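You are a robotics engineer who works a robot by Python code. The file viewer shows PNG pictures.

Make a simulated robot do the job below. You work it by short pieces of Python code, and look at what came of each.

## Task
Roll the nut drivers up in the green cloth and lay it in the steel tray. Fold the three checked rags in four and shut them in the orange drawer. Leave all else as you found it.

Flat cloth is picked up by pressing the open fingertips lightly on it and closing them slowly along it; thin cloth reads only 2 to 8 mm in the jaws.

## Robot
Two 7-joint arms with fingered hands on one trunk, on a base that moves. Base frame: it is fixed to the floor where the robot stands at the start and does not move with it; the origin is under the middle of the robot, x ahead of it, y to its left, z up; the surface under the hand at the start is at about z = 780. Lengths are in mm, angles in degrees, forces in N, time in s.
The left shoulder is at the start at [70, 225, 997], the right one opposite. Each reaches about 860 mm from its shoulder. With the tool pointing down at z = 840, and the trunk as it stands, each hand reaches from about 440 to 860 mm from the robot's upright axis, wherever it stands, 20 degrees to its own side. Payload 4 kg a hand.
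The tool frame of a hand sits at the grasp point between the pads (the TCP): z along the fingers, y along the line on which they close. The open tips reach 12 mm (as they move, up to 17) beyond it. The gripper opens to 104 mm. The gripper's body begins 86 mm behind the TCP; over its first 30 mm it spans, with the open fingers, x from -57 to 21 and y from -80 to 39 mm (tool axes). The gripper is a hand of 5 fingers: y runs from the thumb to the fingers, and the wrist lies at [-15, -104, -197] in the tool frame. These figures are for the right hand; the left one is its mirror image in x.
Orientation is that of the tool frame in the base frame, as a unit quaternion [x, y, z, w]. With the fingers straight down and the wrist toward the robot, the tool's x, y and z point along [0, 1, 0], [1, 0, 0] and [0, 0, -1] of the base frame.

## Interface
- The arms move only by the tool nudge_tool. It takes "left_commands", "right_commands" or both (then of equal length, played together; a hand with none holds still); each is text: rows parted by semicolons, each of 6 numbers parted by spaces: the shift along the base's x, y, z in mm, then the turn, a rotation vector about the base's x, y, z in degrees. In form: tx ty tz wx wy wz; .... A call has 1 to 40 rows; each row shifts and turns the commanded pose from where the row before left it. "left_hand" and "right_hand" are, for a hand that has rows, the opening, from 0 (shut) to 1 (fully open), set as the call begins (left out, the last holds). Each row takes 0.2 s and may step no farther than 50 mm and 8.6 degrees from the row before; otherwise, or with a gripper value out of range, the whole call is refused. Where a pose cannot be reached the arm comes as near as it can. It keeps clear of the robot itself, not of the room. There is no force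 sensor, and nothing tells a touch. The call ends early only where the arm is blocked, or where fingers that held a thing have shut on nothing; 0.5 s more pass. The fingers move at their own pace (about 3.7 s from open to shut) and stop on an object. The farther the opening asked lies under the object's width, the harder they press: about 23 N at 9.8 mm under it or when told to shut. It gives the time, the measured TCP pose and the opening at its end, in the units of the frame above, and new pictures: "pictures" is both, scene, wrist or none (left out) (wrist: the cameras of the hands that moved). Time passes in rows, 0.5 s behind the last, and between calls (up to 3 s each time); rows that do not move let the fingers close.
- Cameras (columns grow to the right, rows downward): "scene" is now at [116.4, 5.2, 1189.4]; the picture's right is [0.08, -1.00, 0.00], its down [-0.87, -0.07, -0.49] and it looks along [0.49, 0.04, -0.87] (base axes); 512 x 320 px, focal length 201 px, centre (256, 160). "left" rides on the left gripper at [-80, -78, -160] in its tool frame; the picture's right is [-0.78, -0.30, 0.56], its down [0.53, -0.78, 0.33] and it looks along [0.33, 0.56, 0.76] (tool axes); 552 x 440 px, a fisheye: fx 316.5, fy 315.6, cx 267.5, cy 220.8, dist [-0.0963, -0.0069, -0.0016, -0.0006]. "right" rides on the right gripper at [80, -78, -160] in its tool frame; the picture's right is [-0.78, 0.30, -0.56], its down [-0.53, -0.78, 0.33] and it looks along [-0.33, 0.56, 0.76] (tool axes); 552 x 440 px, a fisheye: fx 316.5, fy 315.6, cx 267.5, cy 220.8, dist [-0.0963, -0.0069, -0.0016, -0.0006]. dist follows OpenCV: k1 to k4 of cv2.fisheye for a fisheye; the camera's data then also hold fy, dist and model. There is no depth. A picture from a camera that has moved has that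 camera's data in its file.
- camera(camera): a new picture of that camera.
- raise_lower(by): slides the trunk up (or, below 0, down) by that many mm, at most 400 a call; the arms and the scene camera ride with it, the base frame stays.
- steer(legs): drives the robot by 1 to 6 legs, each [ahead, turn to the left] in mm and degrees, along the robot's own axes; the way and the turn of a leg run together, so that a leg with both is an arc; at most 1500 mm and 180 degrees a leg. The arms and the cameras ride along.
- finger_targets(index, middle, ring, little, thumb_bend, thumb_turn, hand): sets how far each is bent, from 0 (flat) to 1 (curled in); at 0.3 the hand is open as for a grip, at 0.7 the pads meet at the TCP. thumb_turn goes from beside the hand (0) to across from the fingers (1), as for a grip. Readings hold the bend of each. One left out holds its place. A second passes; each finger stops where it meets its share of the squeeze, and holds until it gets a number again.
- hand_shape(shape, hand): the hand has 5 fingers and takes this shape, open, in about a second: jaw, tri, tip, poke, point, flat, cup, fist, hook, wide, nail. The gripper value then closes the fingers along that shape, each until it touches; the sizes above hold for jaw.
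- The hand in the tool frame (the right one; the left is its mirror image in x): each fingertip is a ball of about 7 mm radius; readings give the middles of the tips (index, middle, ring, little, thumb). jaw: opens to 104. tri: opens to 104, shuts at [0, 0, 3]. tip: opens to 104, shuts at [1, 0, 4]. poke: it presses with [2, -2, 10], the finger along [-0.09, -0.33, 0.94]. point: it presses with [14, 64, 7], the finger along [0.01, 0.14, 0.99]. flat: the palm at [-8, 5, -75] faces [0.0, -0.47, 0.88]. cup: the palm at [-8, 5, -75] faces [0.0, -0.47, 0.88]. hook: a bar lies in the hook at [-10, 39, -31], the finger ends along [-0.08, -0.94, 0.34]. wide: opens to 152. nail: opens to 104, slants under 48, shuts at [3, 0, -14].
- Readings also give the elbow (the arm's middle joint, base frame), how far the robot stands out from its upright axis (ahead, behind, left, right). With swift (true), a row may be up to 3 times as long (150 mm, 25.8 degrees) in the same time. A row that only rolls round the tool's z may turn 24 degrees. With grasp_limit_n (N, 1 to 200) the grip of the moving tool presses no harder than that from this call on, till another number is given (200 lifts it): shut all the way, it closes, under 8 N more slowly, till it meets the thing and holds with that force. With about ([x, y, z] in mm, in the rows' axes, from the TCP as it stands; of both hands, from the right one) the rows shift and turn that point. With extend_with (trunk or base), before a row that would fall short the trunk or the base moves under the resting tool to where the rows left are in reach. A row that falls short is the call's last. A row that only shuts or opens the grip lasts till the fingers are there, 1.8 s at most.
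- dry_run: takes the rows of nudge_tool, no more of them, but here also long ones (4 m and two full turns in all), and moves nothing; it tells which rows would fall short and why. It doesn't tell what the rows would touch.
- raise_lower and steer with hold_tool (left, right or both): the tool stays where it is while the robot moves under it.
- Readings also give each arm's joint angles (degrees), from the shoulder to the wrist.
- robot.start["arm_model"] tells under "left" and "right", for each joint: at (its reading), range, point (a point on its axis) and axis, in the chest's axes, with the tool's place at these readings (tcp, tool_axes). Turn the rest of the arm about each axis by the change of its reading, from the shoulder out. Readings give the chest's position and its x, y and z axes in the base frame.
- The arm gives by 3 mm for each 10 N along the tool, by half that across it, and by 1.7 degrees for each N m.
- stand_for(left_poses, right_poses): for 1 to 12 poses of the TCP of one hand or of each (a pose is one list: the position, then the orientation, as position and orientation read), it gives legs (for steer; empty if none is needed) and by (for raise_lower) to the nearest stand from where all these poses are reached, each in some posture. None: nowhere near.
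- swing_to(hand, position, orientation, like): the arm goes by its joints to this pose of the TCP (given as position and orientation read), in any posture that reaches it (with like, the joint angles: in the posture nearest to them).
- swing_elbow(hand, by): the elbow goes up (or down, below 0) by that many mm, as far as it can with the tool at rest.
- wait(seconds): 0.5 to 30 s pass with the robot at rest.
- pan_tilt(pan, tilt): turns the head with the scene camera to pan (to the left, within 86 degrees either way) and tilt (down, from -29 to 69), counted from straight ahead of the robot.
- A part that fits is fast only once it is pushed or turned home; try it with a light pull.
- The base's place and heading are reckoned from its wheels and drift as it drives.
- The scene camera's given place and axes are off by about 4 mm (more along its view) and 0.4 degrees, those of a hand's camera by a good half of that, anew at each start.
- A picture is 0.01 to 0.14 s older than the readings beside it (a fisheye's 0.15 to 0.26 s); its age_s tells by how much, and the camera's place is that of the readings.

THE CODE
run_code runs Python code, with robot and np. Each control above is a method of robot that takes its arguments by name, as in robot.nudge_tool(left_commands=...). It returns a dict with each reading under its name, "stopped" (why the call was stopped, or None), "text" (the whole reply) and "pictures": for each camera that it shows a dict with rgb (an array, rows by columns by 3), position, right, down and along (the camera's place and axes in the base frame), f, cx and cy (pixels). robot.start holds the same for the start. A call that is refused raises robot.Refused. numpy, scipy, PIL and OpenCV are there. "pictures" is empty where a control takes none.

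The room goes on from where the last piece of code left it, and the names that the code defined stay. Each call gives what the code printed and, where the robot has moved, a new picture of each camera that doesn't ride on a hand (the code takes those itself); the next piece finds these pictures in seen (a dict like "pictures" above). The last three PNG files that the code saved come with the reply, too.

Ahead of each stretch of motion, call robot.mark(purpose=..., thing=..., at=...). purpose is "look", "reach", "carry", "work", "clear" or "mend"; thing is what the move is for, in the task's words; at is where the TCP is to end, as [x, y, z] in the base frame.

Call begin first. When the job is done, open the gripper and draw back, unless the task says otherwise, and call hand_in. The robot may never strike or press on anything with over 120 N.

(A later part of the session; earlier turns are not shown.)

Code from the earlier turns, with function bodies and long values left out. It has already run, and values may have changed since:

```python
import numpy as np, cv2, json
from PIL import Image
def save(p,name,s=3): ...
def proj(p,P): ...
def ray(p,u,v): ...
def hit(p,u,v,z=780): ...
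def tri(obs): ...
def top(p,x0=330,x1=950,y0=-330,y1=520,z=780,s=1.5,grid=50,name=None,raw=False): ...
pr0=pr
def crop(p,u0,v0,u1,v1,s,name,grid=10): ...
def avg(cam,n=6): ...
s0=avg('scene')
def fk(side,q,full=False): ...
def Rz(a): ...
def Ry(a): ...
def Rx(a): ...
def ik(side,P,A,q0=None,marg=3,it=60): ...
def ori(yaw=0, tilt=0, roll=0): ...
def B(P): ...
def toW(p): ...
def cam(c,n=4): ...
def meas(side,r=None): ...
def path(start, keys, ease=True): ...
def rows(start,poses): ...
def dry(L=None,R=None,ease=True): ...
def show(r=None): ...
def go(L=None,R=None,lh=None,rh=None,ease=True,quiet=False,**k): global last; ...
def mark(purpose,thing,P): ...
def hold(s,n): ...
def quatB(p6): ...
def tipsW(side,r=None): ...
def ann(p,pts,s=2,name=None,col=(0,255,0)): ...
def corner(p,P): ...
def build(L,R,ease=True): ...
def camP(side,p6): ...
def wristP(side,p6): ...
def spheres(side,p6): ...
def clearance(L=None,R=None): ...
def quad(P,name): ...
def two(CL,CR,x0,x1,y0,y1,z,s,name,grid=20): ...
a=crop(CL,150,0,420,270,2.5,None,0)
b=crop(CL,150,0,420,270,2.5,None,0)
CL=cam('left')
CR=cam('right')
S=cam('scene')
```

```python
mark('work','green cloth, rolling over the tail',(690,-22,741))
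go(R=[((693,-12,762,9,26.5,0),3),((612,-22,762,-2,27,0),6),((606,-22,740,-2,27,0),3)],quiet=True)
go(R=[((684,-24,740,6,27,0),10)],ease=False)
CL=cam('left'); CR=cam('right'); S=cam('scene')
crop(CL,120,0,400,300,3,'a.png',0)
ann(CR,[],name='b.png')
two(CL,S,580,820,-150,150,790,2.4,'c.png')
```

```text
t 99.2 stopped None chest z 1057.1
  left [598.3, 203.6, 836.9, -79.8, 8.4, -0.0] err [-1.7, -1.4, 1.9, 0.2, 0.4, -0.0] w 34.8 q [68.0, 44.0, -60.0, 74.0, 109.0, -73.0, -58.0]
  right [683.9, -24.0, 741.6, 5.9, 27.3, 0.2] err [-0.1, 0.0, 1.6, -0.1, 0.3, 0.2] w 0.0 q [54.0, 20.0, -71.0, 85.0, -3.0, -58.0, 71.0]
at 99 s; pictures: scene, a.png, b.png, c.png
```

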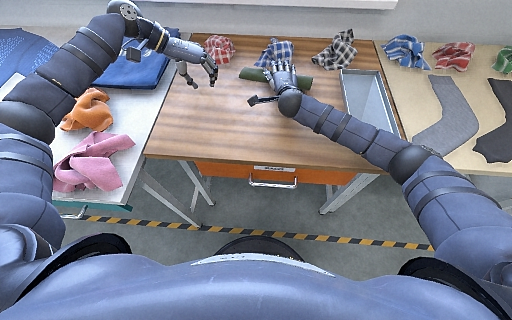

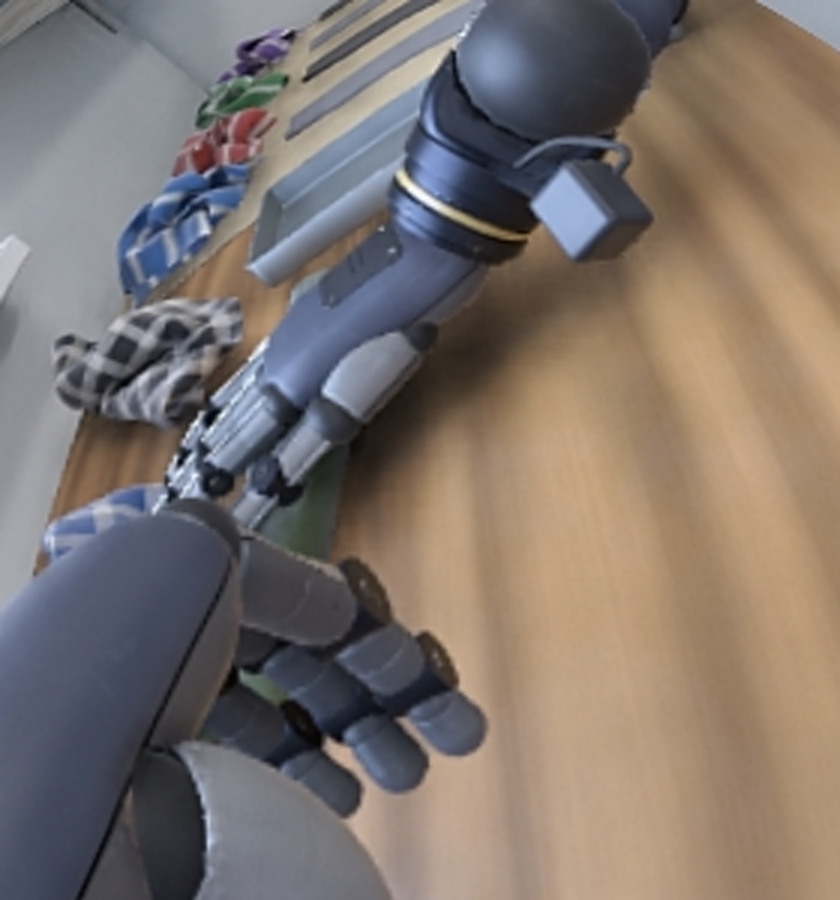

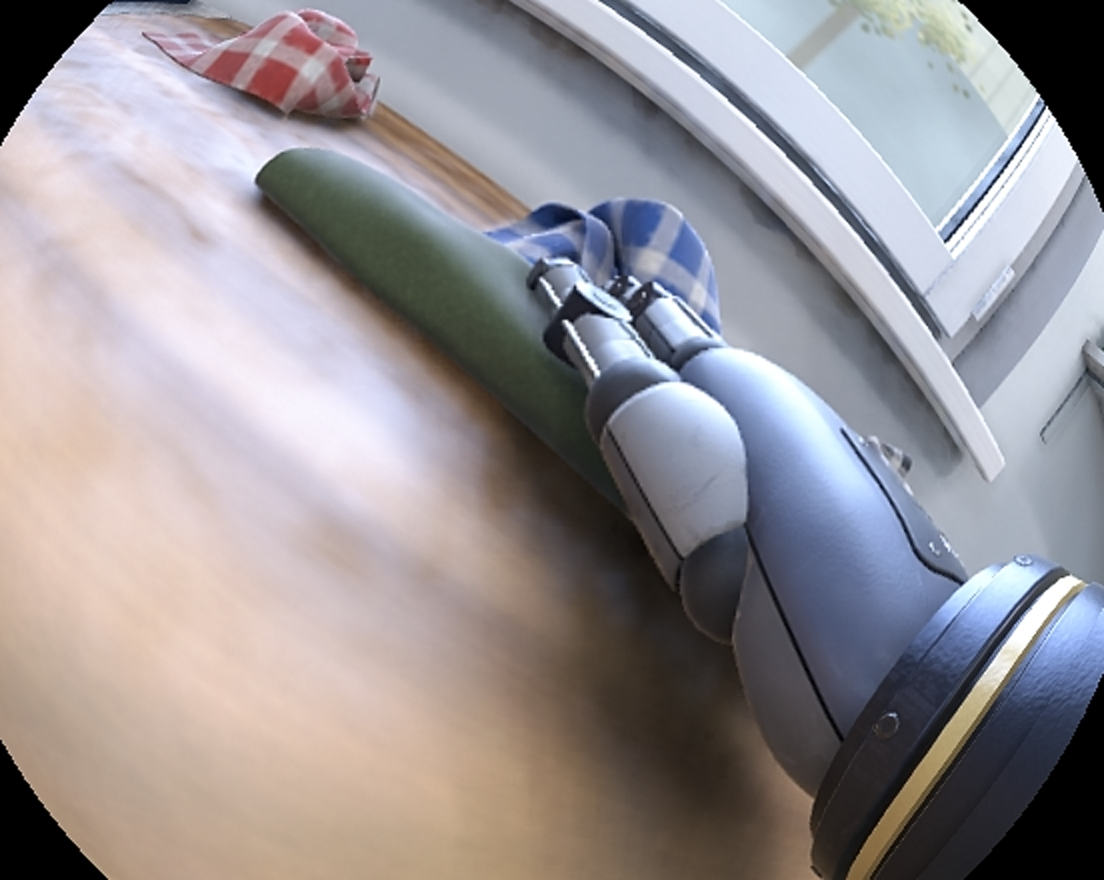

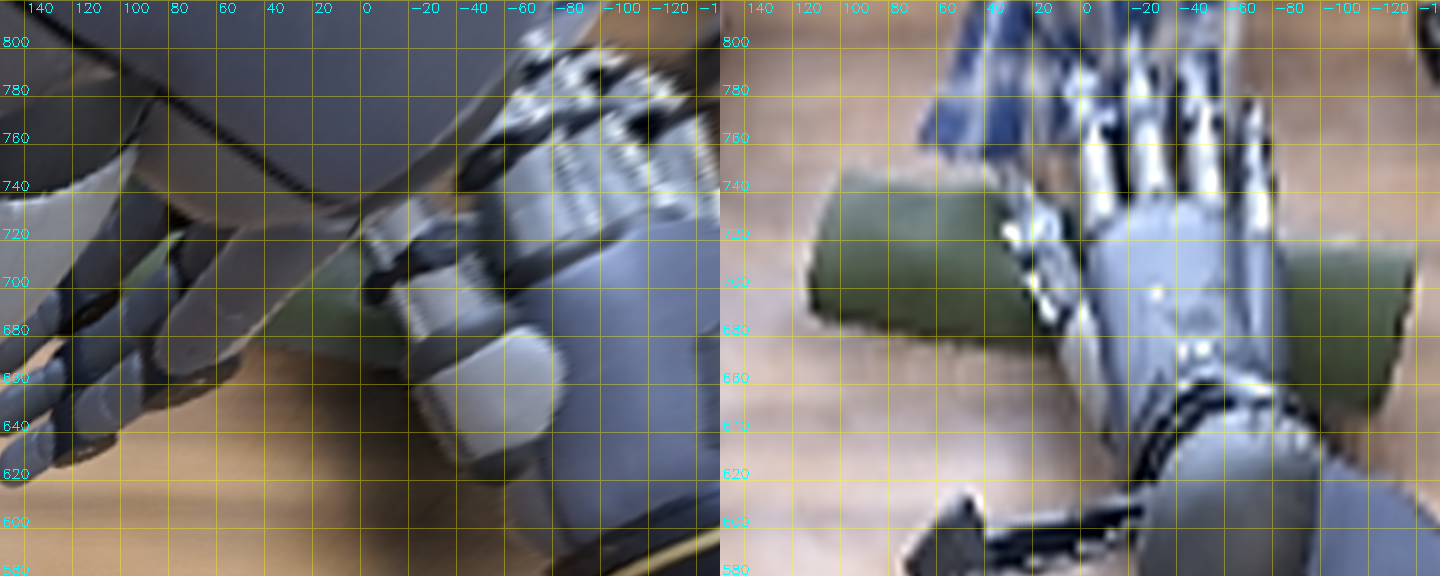

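```python
mark('reach','green roll',(699,0,845))
Rk=[((680,-22,775,5,25,0),3),((699,0,848,-8.5,0,0),8)]
dry(R=Rk); go(R=Rk,quiet=True)
last=robot.hand_shape(shape='jaw',hand='right')
go(R=[((699,0,835,-8.5,0,0),4)],rh=82)
CL=cam('left'); CR=cam('right'); S=cam('scene')
ann(CR,[],name='b.png')
two(CR,S,600,800,-160,150,792,2.4,'c.png')
top(S,400,800,-400,-200,z=808,s=2.4,grid=20,name='a.png')
for nm,P in dict(FL=(750,-243,808),FR=(750,-370,808),NL=(440,-243,808),NR=(440,-370,808)).items(): print(nm,proj(toW(pr0),np.array(P))*2,proj(toW(s0),np.array(P)))
print(tri([(toW(pr0),372/2,218/2),(toW(s0),288.5,42.5)]),tri([(toW(pr0),551/2,306/2),(toW(s0),325.5,39.5)]),tri([(toW(pr0),224/2,812/2),(toW(s0),317.5,115)]),tri([(toW(pr0),485/2,851/2),(toW(s0),364,109)]))
```

```text
{'right': array([13.4,  4.7])}
every row is in reach
right fingertips at the last pose, as now bent (base frame): [[773.0, 190.0, 873.0], [785.0, 168.0, 867.0], [778.0, 145.0, 872.0], [759.0, 121.0, 884.0], [731.0, 215.0, 895.0]]
t 104.2 stopped None chest z 1056.6
  left [598.9, 203.7, 836.5, -79.8, 8.4, -0.0] err [-1.1, -1.3, 1.5, 0.2, 0.4, -0.0] w 34.8 q [68.0, 44.0, -60.0, 74.0, 109.0, -73.0, -58.0]
  right [699.3, -0.2, 835.0, -8.3, 0.1, -0.2] err [0.3, -0.2, -0.0, 0.2, 0.1, -0.2] w 82.9 q [73.0, 3.0, -62.0, 62.0, 30.0, -84.0, 57.0]
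FL [382.26721762 197.5247132 ] [289.96496693  39.78981847]
FR [561.69532071 285.35275421] [327.16840136  36.09426394]
NL [234.71431484 777.97722859] [320.37763168 110.08353882]
NR [505.37774197 815.83441457] [367.6959966  103.92186172]
(array([ 740. , -239.8,  802.7]), array([4.1, 4.1])) (array([ 726.5, -358.5,  811.4]), array([3.2, 3.2])) (array([ 424.3, -235. ,  808.4]), array([4.4, 4.4])) (array([ 422.4, -354.2,  812.4]), array([3.8, 3.8]))
at 104 s; pictures: scene, b.png, c.png, a.png
```

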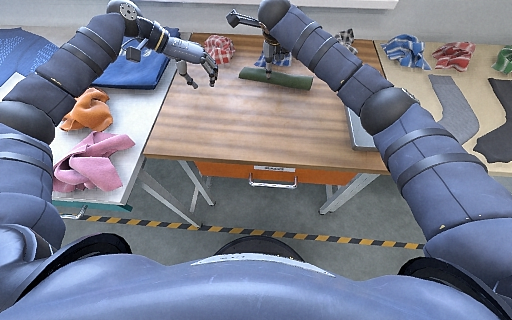

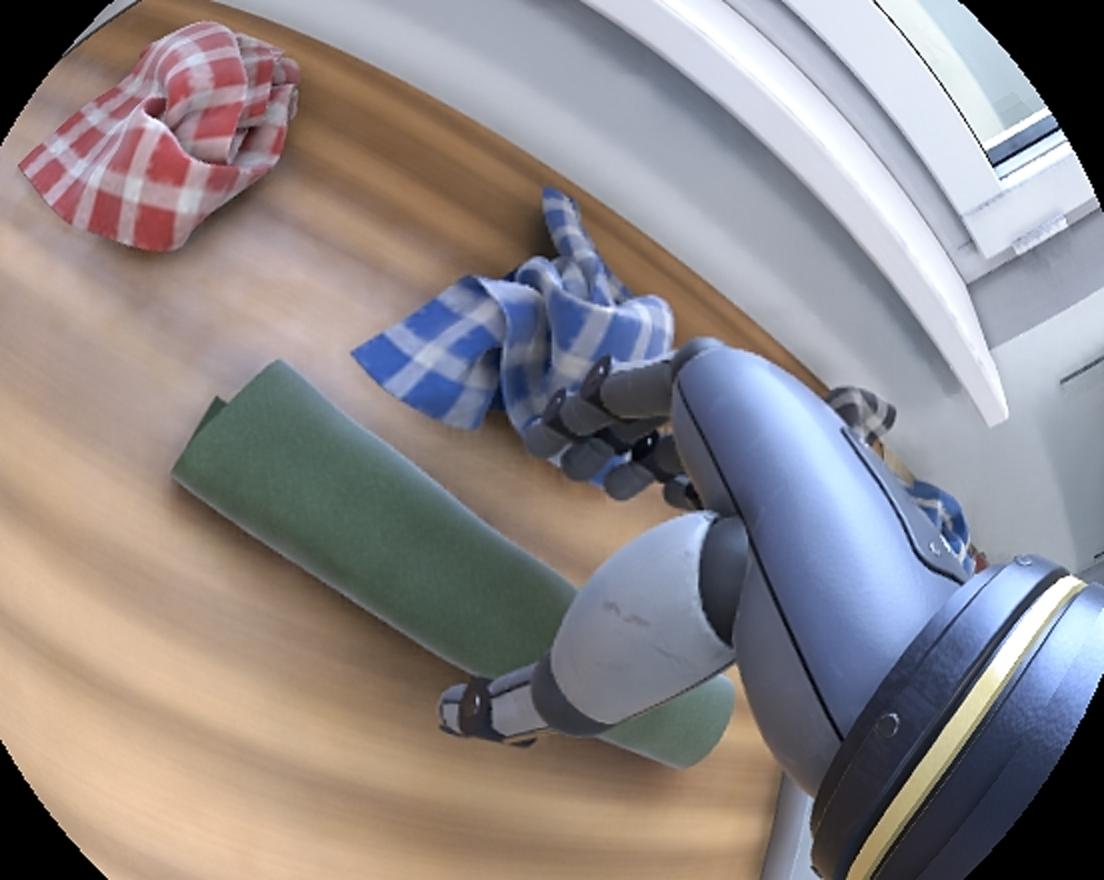

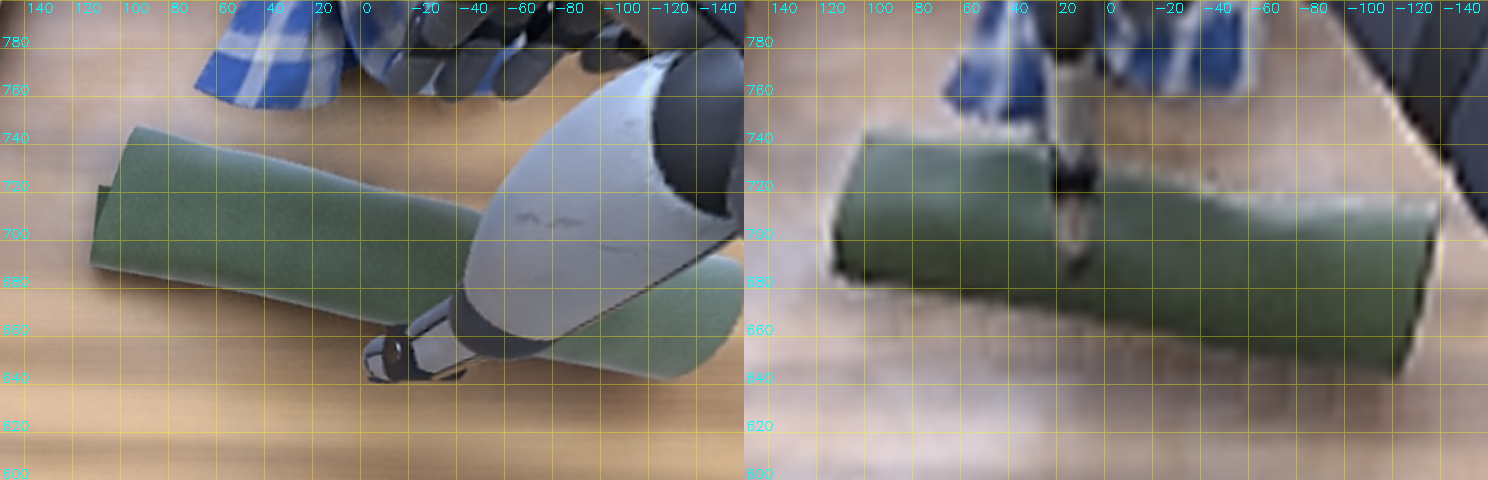

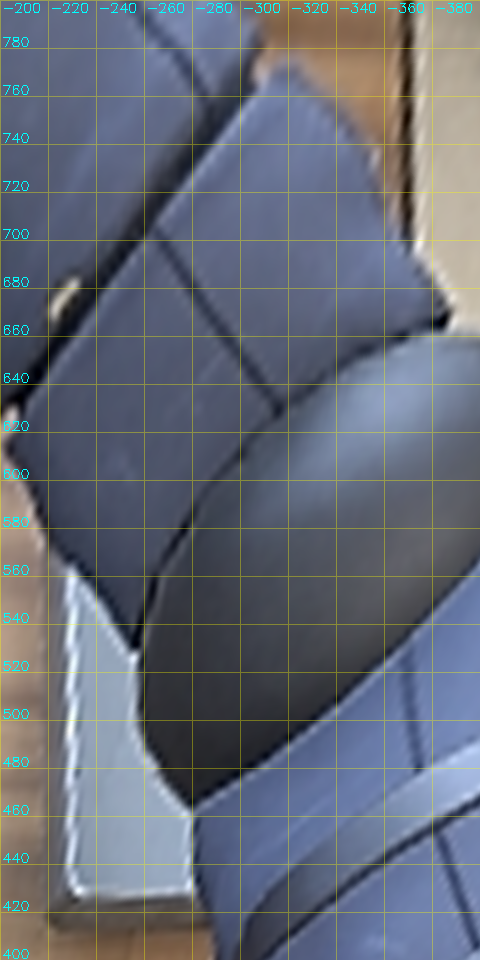

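```python
mark('reach','green roll',(697,0,793))
go(R=[((697,0,793,-11,0,0),5)],quiet=True)
go(R=hold('right',5),rh=0,grasp_limit_n=10)
print(last['right_fingertips'])
mark('carry','green roll to the steel tray',(571,-290,850))
go(R=[((690,-3,830,-10,0,0),5)])
CL=cam('left'); CR=cam('right'); S=cam('scene')
ann(CR,[],name='b.png'); ann(CL,[],name='a.png'); crop(S,210,30,350,120,8,'c.png');
```

```text
t 110.1 stopped None chest z 1056.6
  left [598.4, 203.7, 836.8, -79.8, 8.4, -0.0] err [-1.6, -1.3, 1.8, 0.2, 0.4, -0.0] w 34.8 q [68.0, 44.0, -60.0, 74.0, 109.0, -73.0, -58.0]
  right [696.8, -0.3, 794.7, -11.1, -0.1, -0.2] err [-0.2, -0.3, 1.7, -0.1, -0.1, -0.2] w 7.4 q [69.0, 2.0, -63.0, 60.0, 26.0, -82.0, 61.0]
[[4.3, 3.1, 3.6], [-11.6, 1.4, 3.8], [-28.3, 1.6, 0.9], [-42.4, 1.9, -11.9], [1.2, -37.8, 4.0]]
t 111.6 stopped None chest z 1056.6
  left [599.0, 203.6, 836.5, -79.8, 8.4, -0.0] err [-1.0, -1.4, 1.5, 0.2, 0.4, -0.0] w 34.8 q [68.0, 44.0, -60.0, 74.0, 109.0, -73.0, -58.0]
  right [690.5, -3.4, 829.5, -10.2, -0.3, -0.4] err [0.5, -0.4, -0.5, -0.2, -0.3, -0.4] w 3.0 q [71.0, 4.0, -61.0, 64.0, 28.0, -86.0, 59.0]
at 112 s; pictures: scene, b.png, a.png, c.png
```

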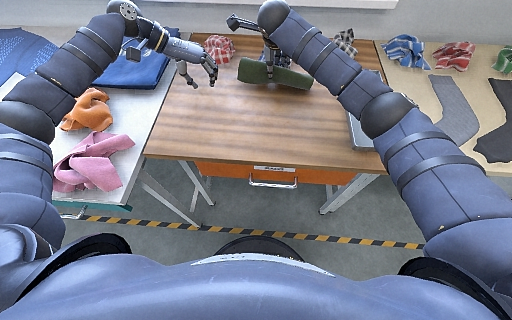

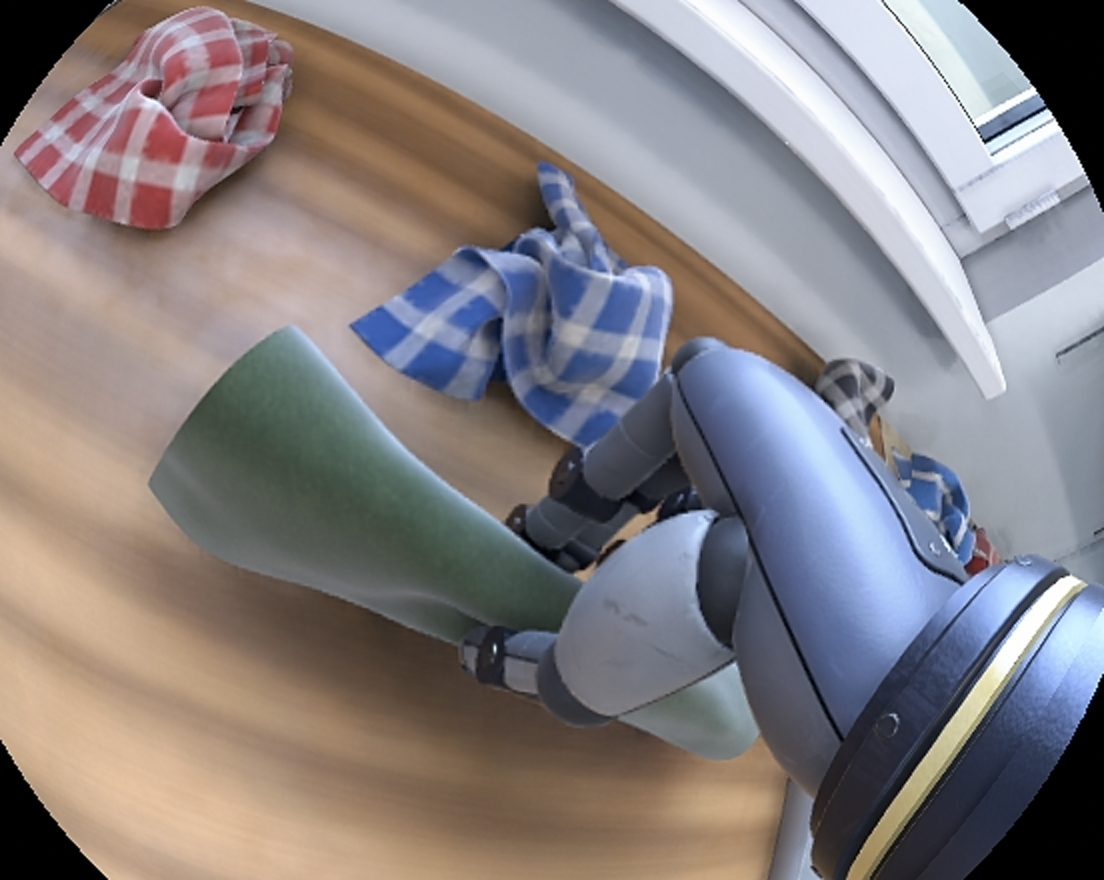

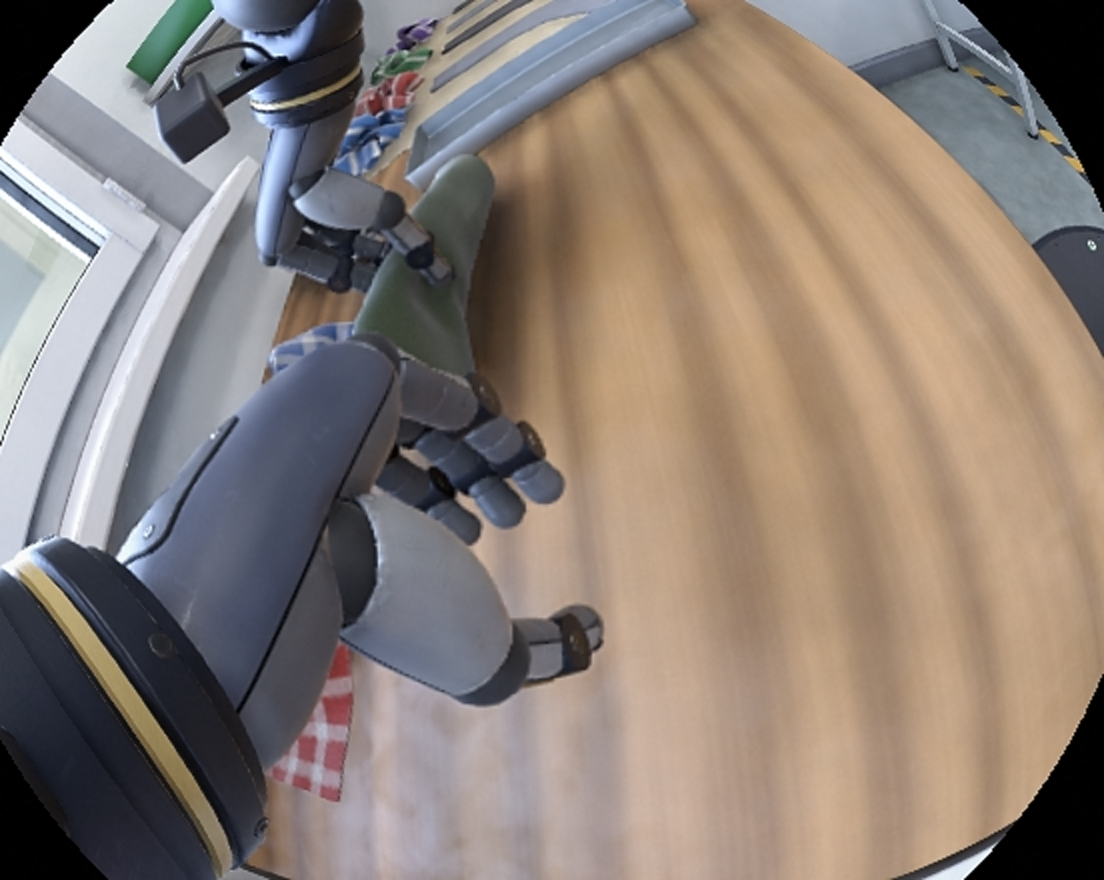

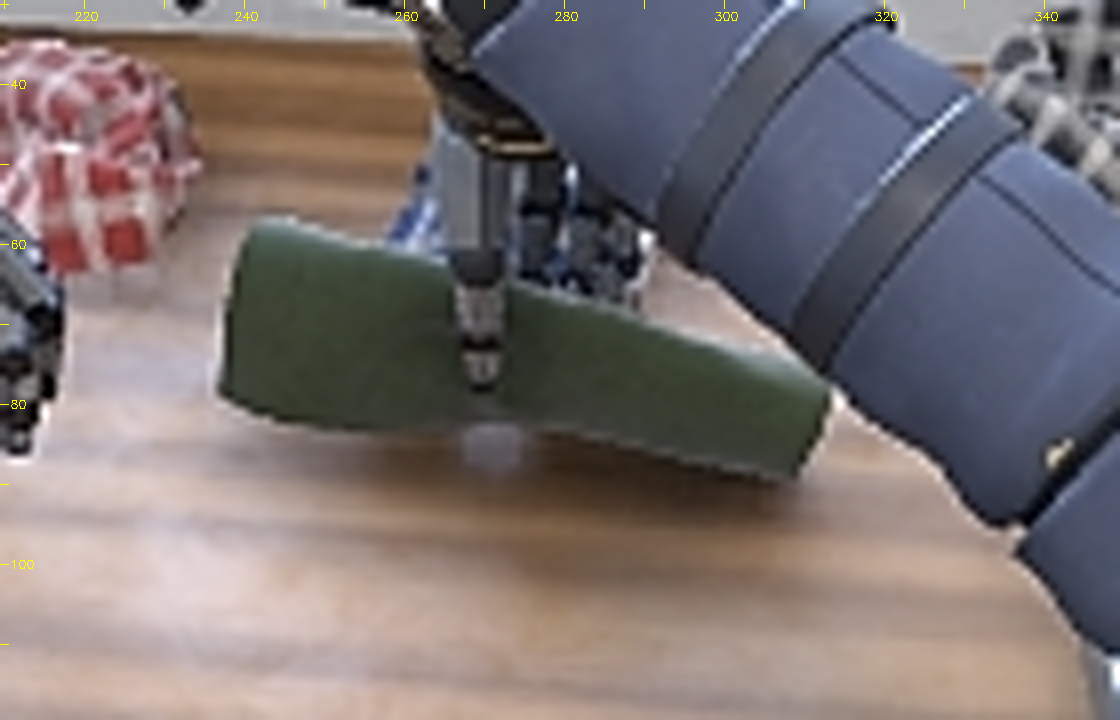

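```python
print(last['right_fingertips'])
print(hit(S,239,68,826),hit(S,311,82,826))
Rk=[((660,-50,868,8,0,0),6),((580,-250,868,78,0,0),14),((571,-268,856,90,0,0),4)]
Lk=[((600,205,845,-80,8,0),6),((610,150,865,-70,8,0),14)]
print(clearance(None,Rk)); dry(R=Rk)
go(R=Rk)
print(last['right_fingertips'])
CL=cam('left'); CR=cam('right'); S=cam('scene')
ann(CR,[],name='b.png'); crop(CL,190,0,380,120,6,'a.png'); crop(S,300,40,440,170,7,'c.png');
```

```text
[[4.3, 0.3, 2.2], [-10.9, 0.2, 4.1], [-27.6, -0.4, -0.7], [-42.4, 1.9, -11.9], [-0.5, -29.2, 4.3]]
[688.68396164 107.29570187 826.        ] [ 640.64770269 -121.91294758  826.        ]
[86, 98, 113, 129, 146, 161, 178, 197, 220, 234, 248, 262, 276, 291, 305, 318, 330, 341, 349, 356, 361, 365, 368, 370]
{'right': array([18.7,  5.7])}
every row is in reach
right fingertips at the last pose, as now bent (base frame): [[615.0, -124.0, 853.0], [630.0, -120.0, 852.0], [647.0, -116.0, 856.0], [661.0, -110.0, 868.0], [626.0, -151.0, 852.0]]
t 117.4 stopped None chest z 1055.9
  left [598.9, 203.5, 836.5, -79.8, 8.3, -0.0] err [-1.1, -1.5, 1.5, 0.2, 0.3, -0.0] w 34.8 q [68.0, 44.0, -60.0, 74.0, 109.0, -73.0, -58.0]
  right [572.0, -268.5, 855.8, 89.8, -0.2, -0.4] err [1.0, -0.5, -0.2, -0.2, -0.2, -0.4] w 3.0 q [64.0, 44.0, -44.0, 74.0, 98.0, -95.0, -65.0]
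[[4.3, 0.3, 2.2], [-10.9, 0.2, 4.1], [-28.6, 0.5, 0.2], [-42.4, 1.9, -11.9], [-0.3, -28.1, 4.3]]
at 118 s; pictures: scene, b.png, a.png, c.png
```

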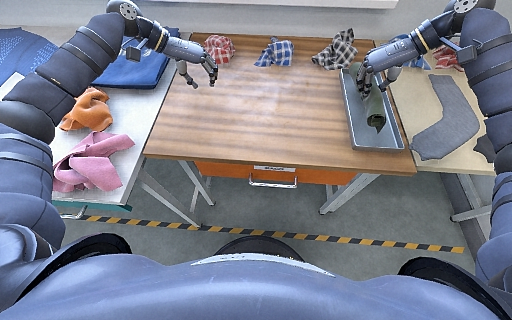

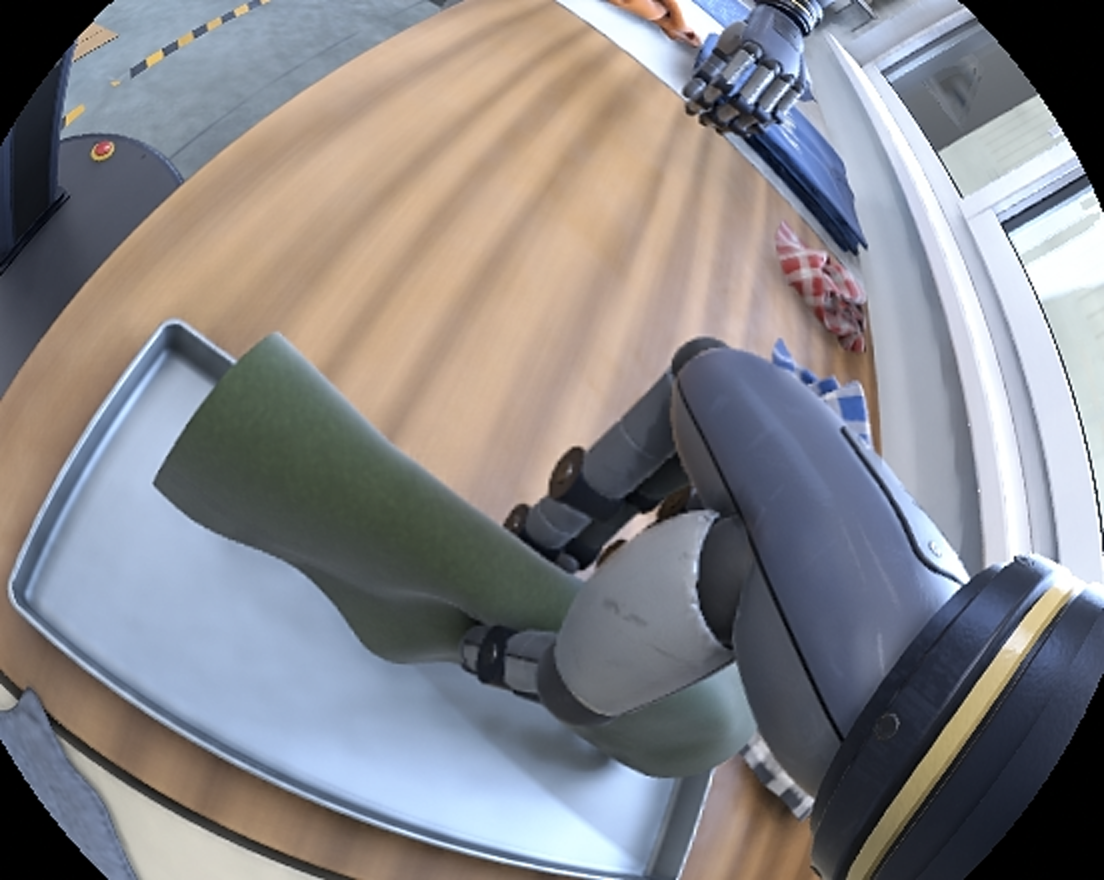

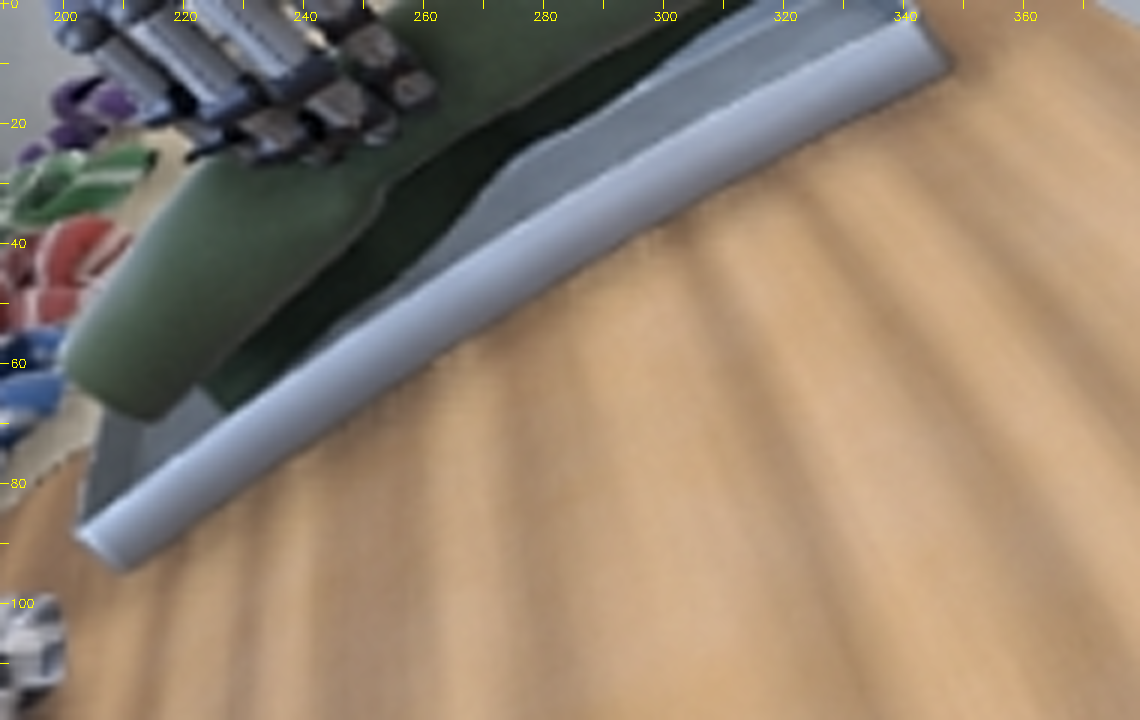

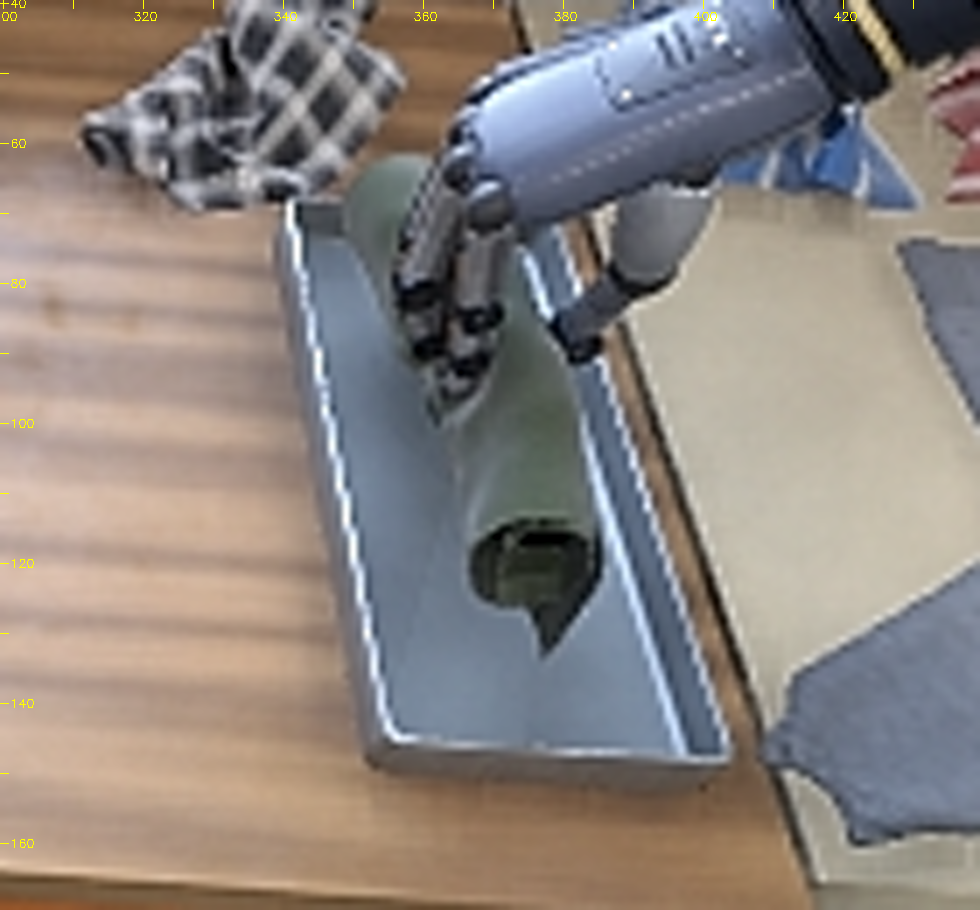

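```python
print(hit(S,376,120,850),hit(S,355,67,845),hit(CR,215/2,405/2,850))
mark('carry','green roll into the steel tray',(572,-294,797))
Rk=[((573,-259,840,90,0,0),3),((573,-266,822,90,-3,0),4),((573,-296,798,90,-10,0),7)]
dry(R=Rk); go(R=Rk)
CR=cam('right'); S=cam('scene')
ann(CR,[],name='b.png'); crop(S,300,40,440,170,7,'c.png');
```

```text
[ 480.21715743 -272.70631275  850.        ] [ 695.80923448 -255.69869469  845.        ] [ 467.94974765 -276.42510923  850.        ]
{'right': array([7.3, 1.2])}
every row is in reach
right fingertips at the last pose, as now bent (base frame): [[624.0, -151.0, 795.0], [639.0, -147.0, 794.0], [655.0, -143.0, 797.0], [669.0, -135.0, 810.0], [635.0, -177.0, 799.0]]
t 121.0 stopped None chest z 1056.0
  left [597.7, 204.4, 836.9, -79.8, 8.3, 0.1] err [-2.3, -0.6, 1.9, 0.2, 0.3, 0.1] w 34.8 q [68.0, 44.0, -60.0, 74.0, 109.0, -73.0, -58.0]
  right [573.8, -295.3, 804.2, 89.8, -10.1, -0.7] err [0.8, 0.7, 6.2, -0.2, -0.1, -0.7] w 2.6 q [62.0, 45.0, -48.0, 74.0, 90.0, -93.0, -68.0]
at 121 s; pictures: scene, b.png, c.png
```

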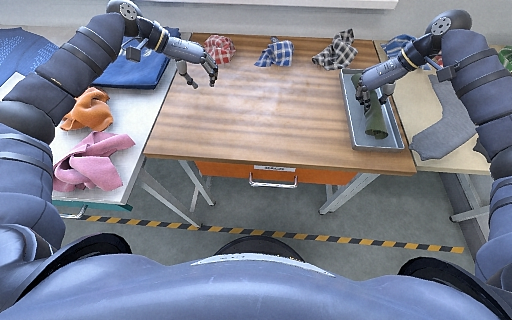

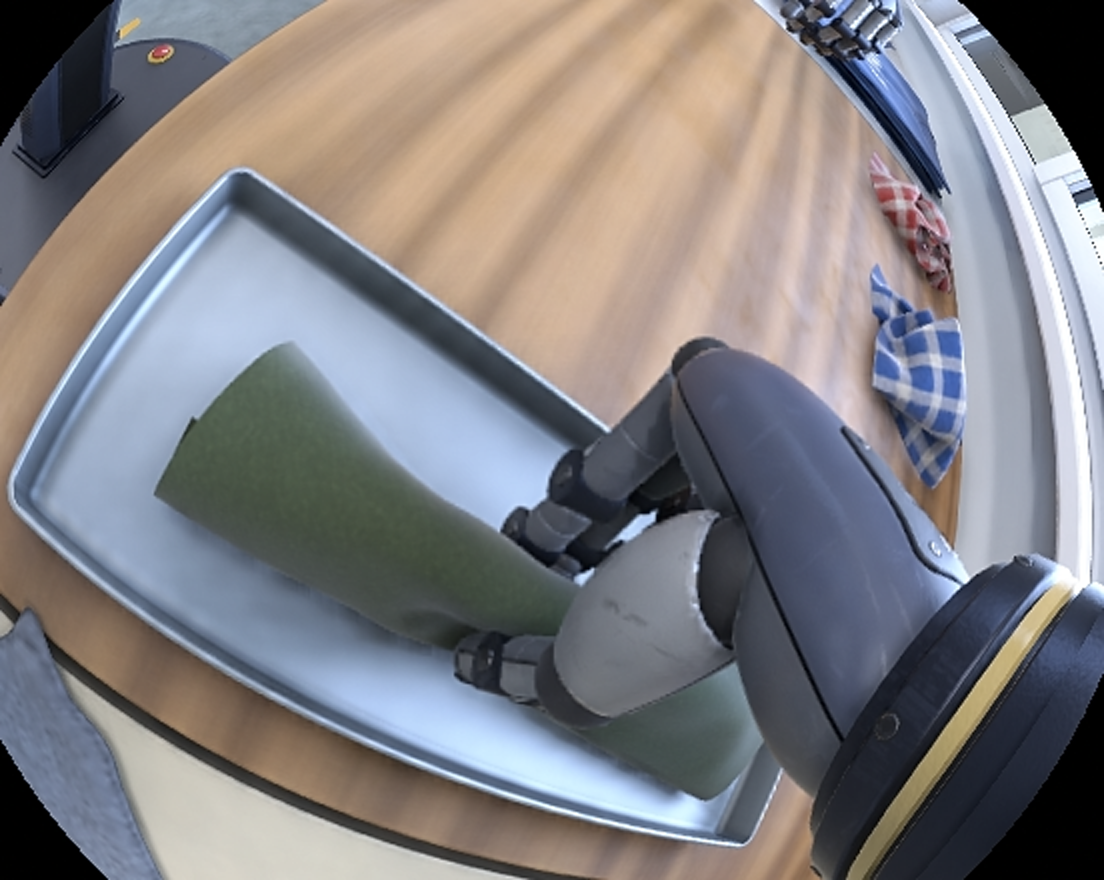

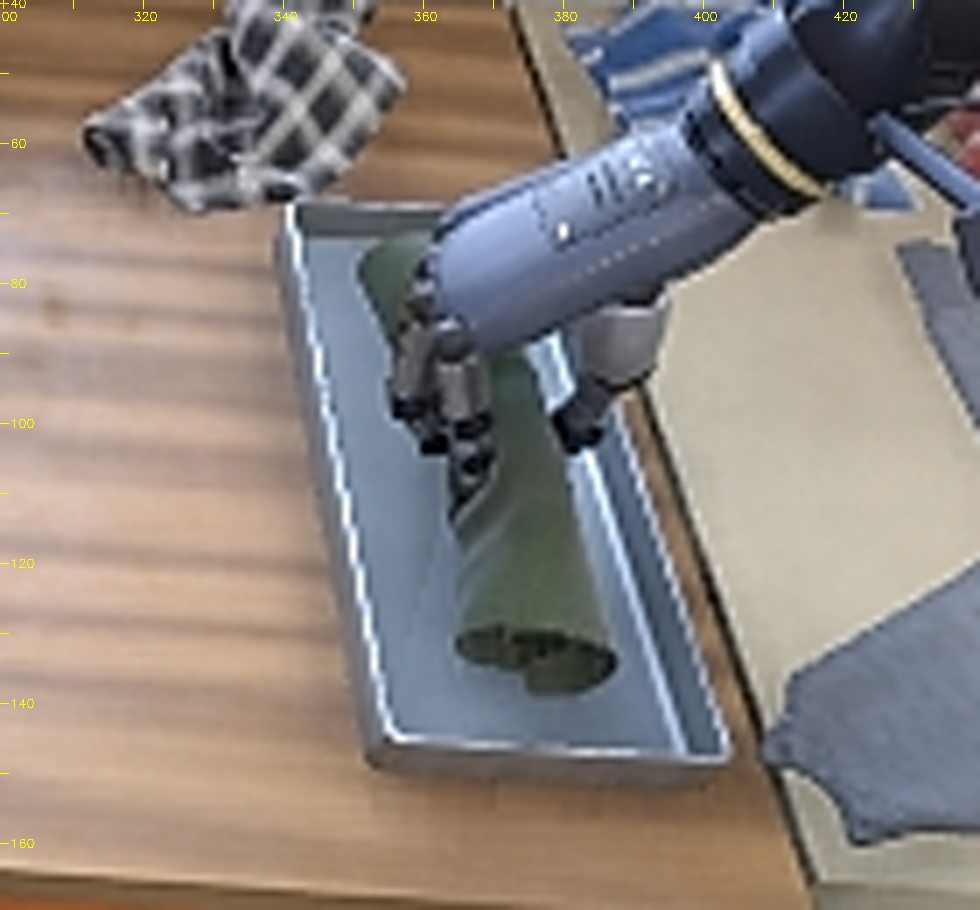

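```python
mark('clear','green roll',(600,-200,900))
go(R=[((573,-300,802,90,-6,0),3),((573,-304,802,90,-3,0),6)],rh=66,quiet=True)
go(R=[((573,-302,850,90,0,0),4),((610,-215,895,35,0,0),9)])
CL=cam('left'); CR=cam('right'); S=cam('scene')
ann(CR,[],name='b.png'); crop(S,180,20,440,170,5,'c.png');
```

```text
t 126.5 stopped None chest z 1056.7
  left [598.8, 203.6, 836.6, -79.8, 8.4, -0.0] err [-1.2, -1.4, 1.6, 0.2, 0.4, -0.0] w 34.8 q [68.0, 44.0, -60.0, 74.0, 109.0, -73.0, -58.0]
  right [610.6, -215.5, 894.8, 35.0, -0.1, -0.4] err [0.6, -0.5, -0.2, 0.0, -0.1, -0.4] w 65.9 q [66.0, 46.0, -48.0, 94.0, 71.0, -77.0, 3.0]
at 126 s; pictures: scene, b.png, c.png
```

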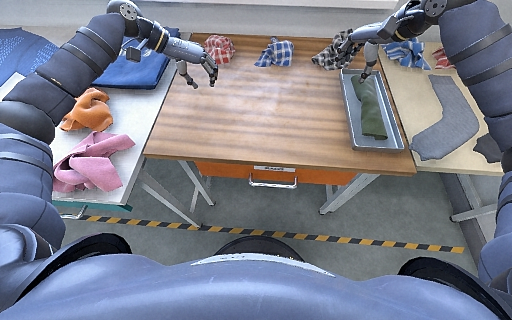

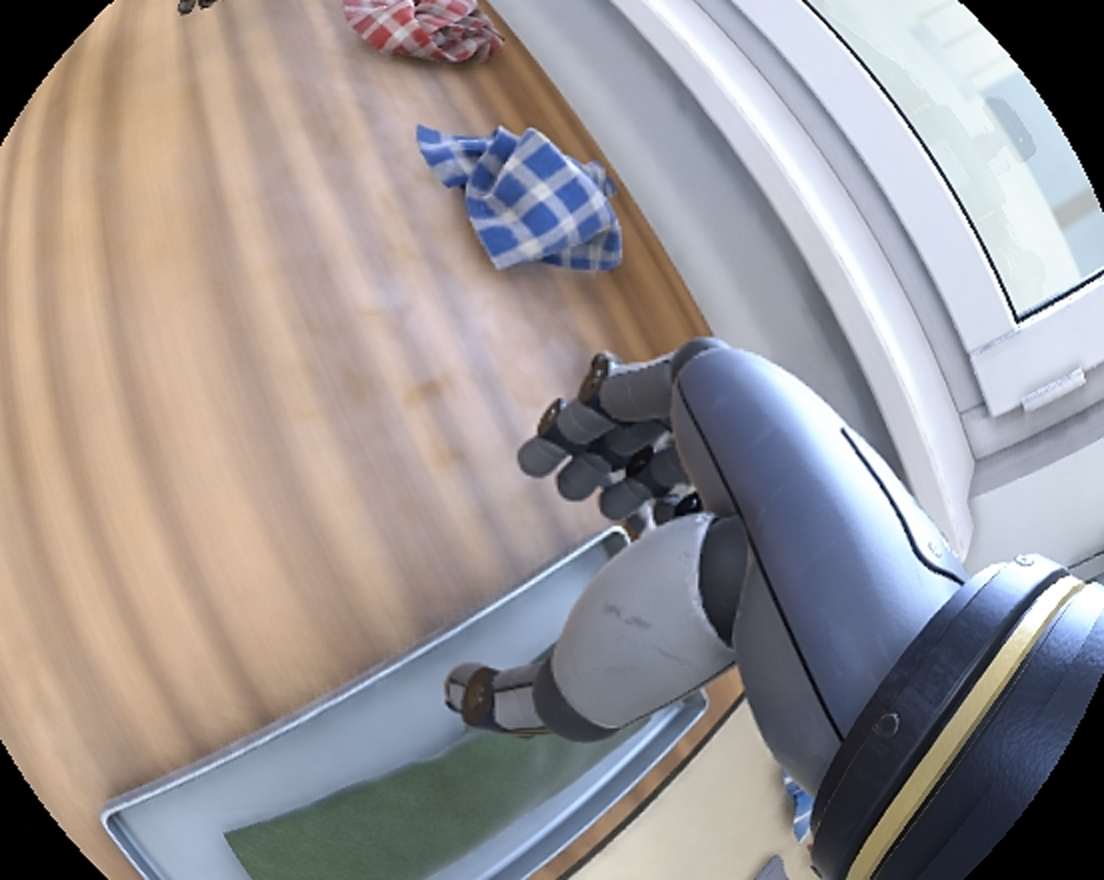

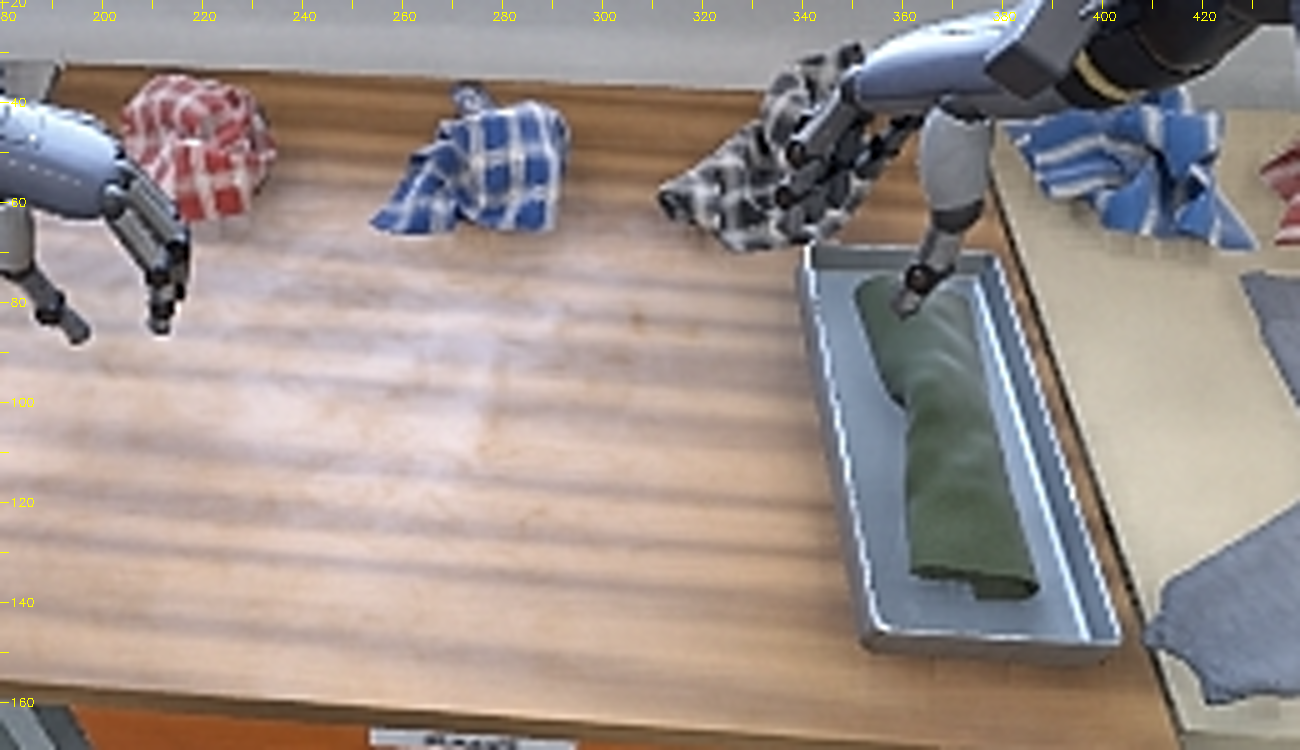

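```python
def fakecam(side,p6):
    ref=CL if side=='left' else CR; m=meas(side); A0=ori(*m[3:]); A=ori(*p6[3:]); q=dict(ref)
    q['position']=np.array(p6[:3])+A@A0.T@(ref['position']-m[:3])
    for k in('right','down','along'): q[k]=A@A0.T@ref[k]
    return q
cl=fakecam('left',(483.2,149.3,830.9,-88.1,0.1,0)); cr=fakecam('right',(573.8,-295.3,804.2,89.8,-10.1,-.7))
print('column foot',tri([(cl,1098/2,362/2),(cr,122/2,100/2)]),tri([(cl,1035/2,268/2),(cr,50/2,175/2)]))
print(last['left_elbow'],last['right_elbow'])
def reach(side,p6,base=0,ch=1057,q0=None):
    q,e=ik(side,np.array(p6[:3],float)-[base,0,ch],ori(*p6[3:]),q0=q0 if q0 is not None else last[side+'_joint angles'])
    return round(e,1),q.round().tolist(),(fk(side,q,True)[2][3]+[base,0,ch]).round().tolist()
for b in (0,50,80):
    print(b,reach('left',(803,42,792,-30,0,0),b),reach('right',(803,-50,792,30,0,0),b))
    print('   drawer',reach('right',(345,-25,680,70,0,0),b),reach('right',(190,-25,680,70,0,0),b),reach('left',(280,100,670,-90,0,0),b))
c1=fakecam('right',(690.5,-3.4,829.5,-10.2,-.3,-.4)); c2=fakecam('left',(671.6,233,835.4,-12.1,.1,-.1))
print('C1',tri([(c1,349/2,326/2),(c2,750/2,175/2),(CR,417/2,125/2)]))
print('C2',tri([(c1,588/2,447/2),(c2,886/2,52/2),(CR,499/2,269/2)]))
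print('far tip',tri([(c1,540/2,163/2),(c2,637/2,36/2)]))
crop(CR,190,40,330,150,9,'a.png');
```

```text
column foot (array([-61. ,  84.8, 254.1]), array([5.9, 5.9])) (array([-56.9, -82.1, 259.5]), array([9.3, 9.3]))
[186.0, 505.0, 975.0] [398.0, -364.0, 971.0]
0 (np.float64(49.4), [84.0, -14.0, -75.0, 5.0, 93.0, -47.0, -31.0], [384.0, 127.0, 1030.0]) (np.float64(117.3), [82.0, -8.0, -61.0, 9.0, 73.0, -48.0, -23.0], [393.0, -163.0, 1024.0])
   drawer (np.float64(0.2), [35.0, 40.0, -68.0, 126.0, 44.0, -62.0, 5.0], [228.0, -422.0, 844.0]) (np.float64(23.1), [1.0, 35.0, -59.0, 141.0, 21.0, -74.0, -0.0], [83.0, -398.0, 776.0]) (np.float64(0.0), [40.0, 58.0, -79.0, 132.0, 62.0, -48.0, -21.0], [196.0, 495.0, 914.0])
50 (np.float64(0.0), [79.0, 8.0, -77.0, 40.0, 74.0, -52.0, 1.0], [445.0, 250.0, 1001.0]) (np.float64(0.1), [73.0, 6.0, -57.0, 41.0, 57.0, -59.0, -3.0], [438.0, -245.0, 970.0])
   drawer (np.float64(0.0), [30.0, 41.0, -71.0, 134.0, 36.0, -64.0, 11.0], [257.0, -429.0, 836.0]) (np.float64(41.2), [-22.0, 26.0, -51.0, 141.0, 10.0, -74.0, -15.0], [20.0, -357.0, 771.0]) (np.float64(0.0), [35.0, 61.0, -81.0, 140.0, 51.0, -48.0, -15.0], [224.0, 503.0, 913.0])
80 (np.float64(0.2), [78.0, 15.0, -79.0, 55.0, 69.0, -53.0, 12.0], [468.0, 289.0, 995.0]) (np.float64(0.3), [69.0, 12.0, -58.0, 56.0, 54.0, -62.0, 6.0], [458.0, -279.0, 951.0])
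   drawer (np.float64(0.1), [27.0, 42.0, -73.0, 138.0, 30.0, -66.0, 14.0], [273.0, -431.0, 830.0]) (np.float64(46.9), [-35.0, 25.0, -51.0, 141.0, -2.0, -66.0, -20.0], [-18.0, -348.0, 800.0]) (np.float64(9.4), [32.0, 62.0, -83.0, 141.0, 48.0, -47.0, -14.0], [244.0, 506.0, 912.0])
C1 (array([774.3,  66.3, 779.5]), array([1.4, 2.4, 1.3]))
C2 (array([774.6, -65.2, 778.1]), array([8.2, 7.1, 1.9]))
far tip (array([908.8,  15.2, 803.6]), array([1.5, 1.5]))
at 126 s; pictures: a.png
```

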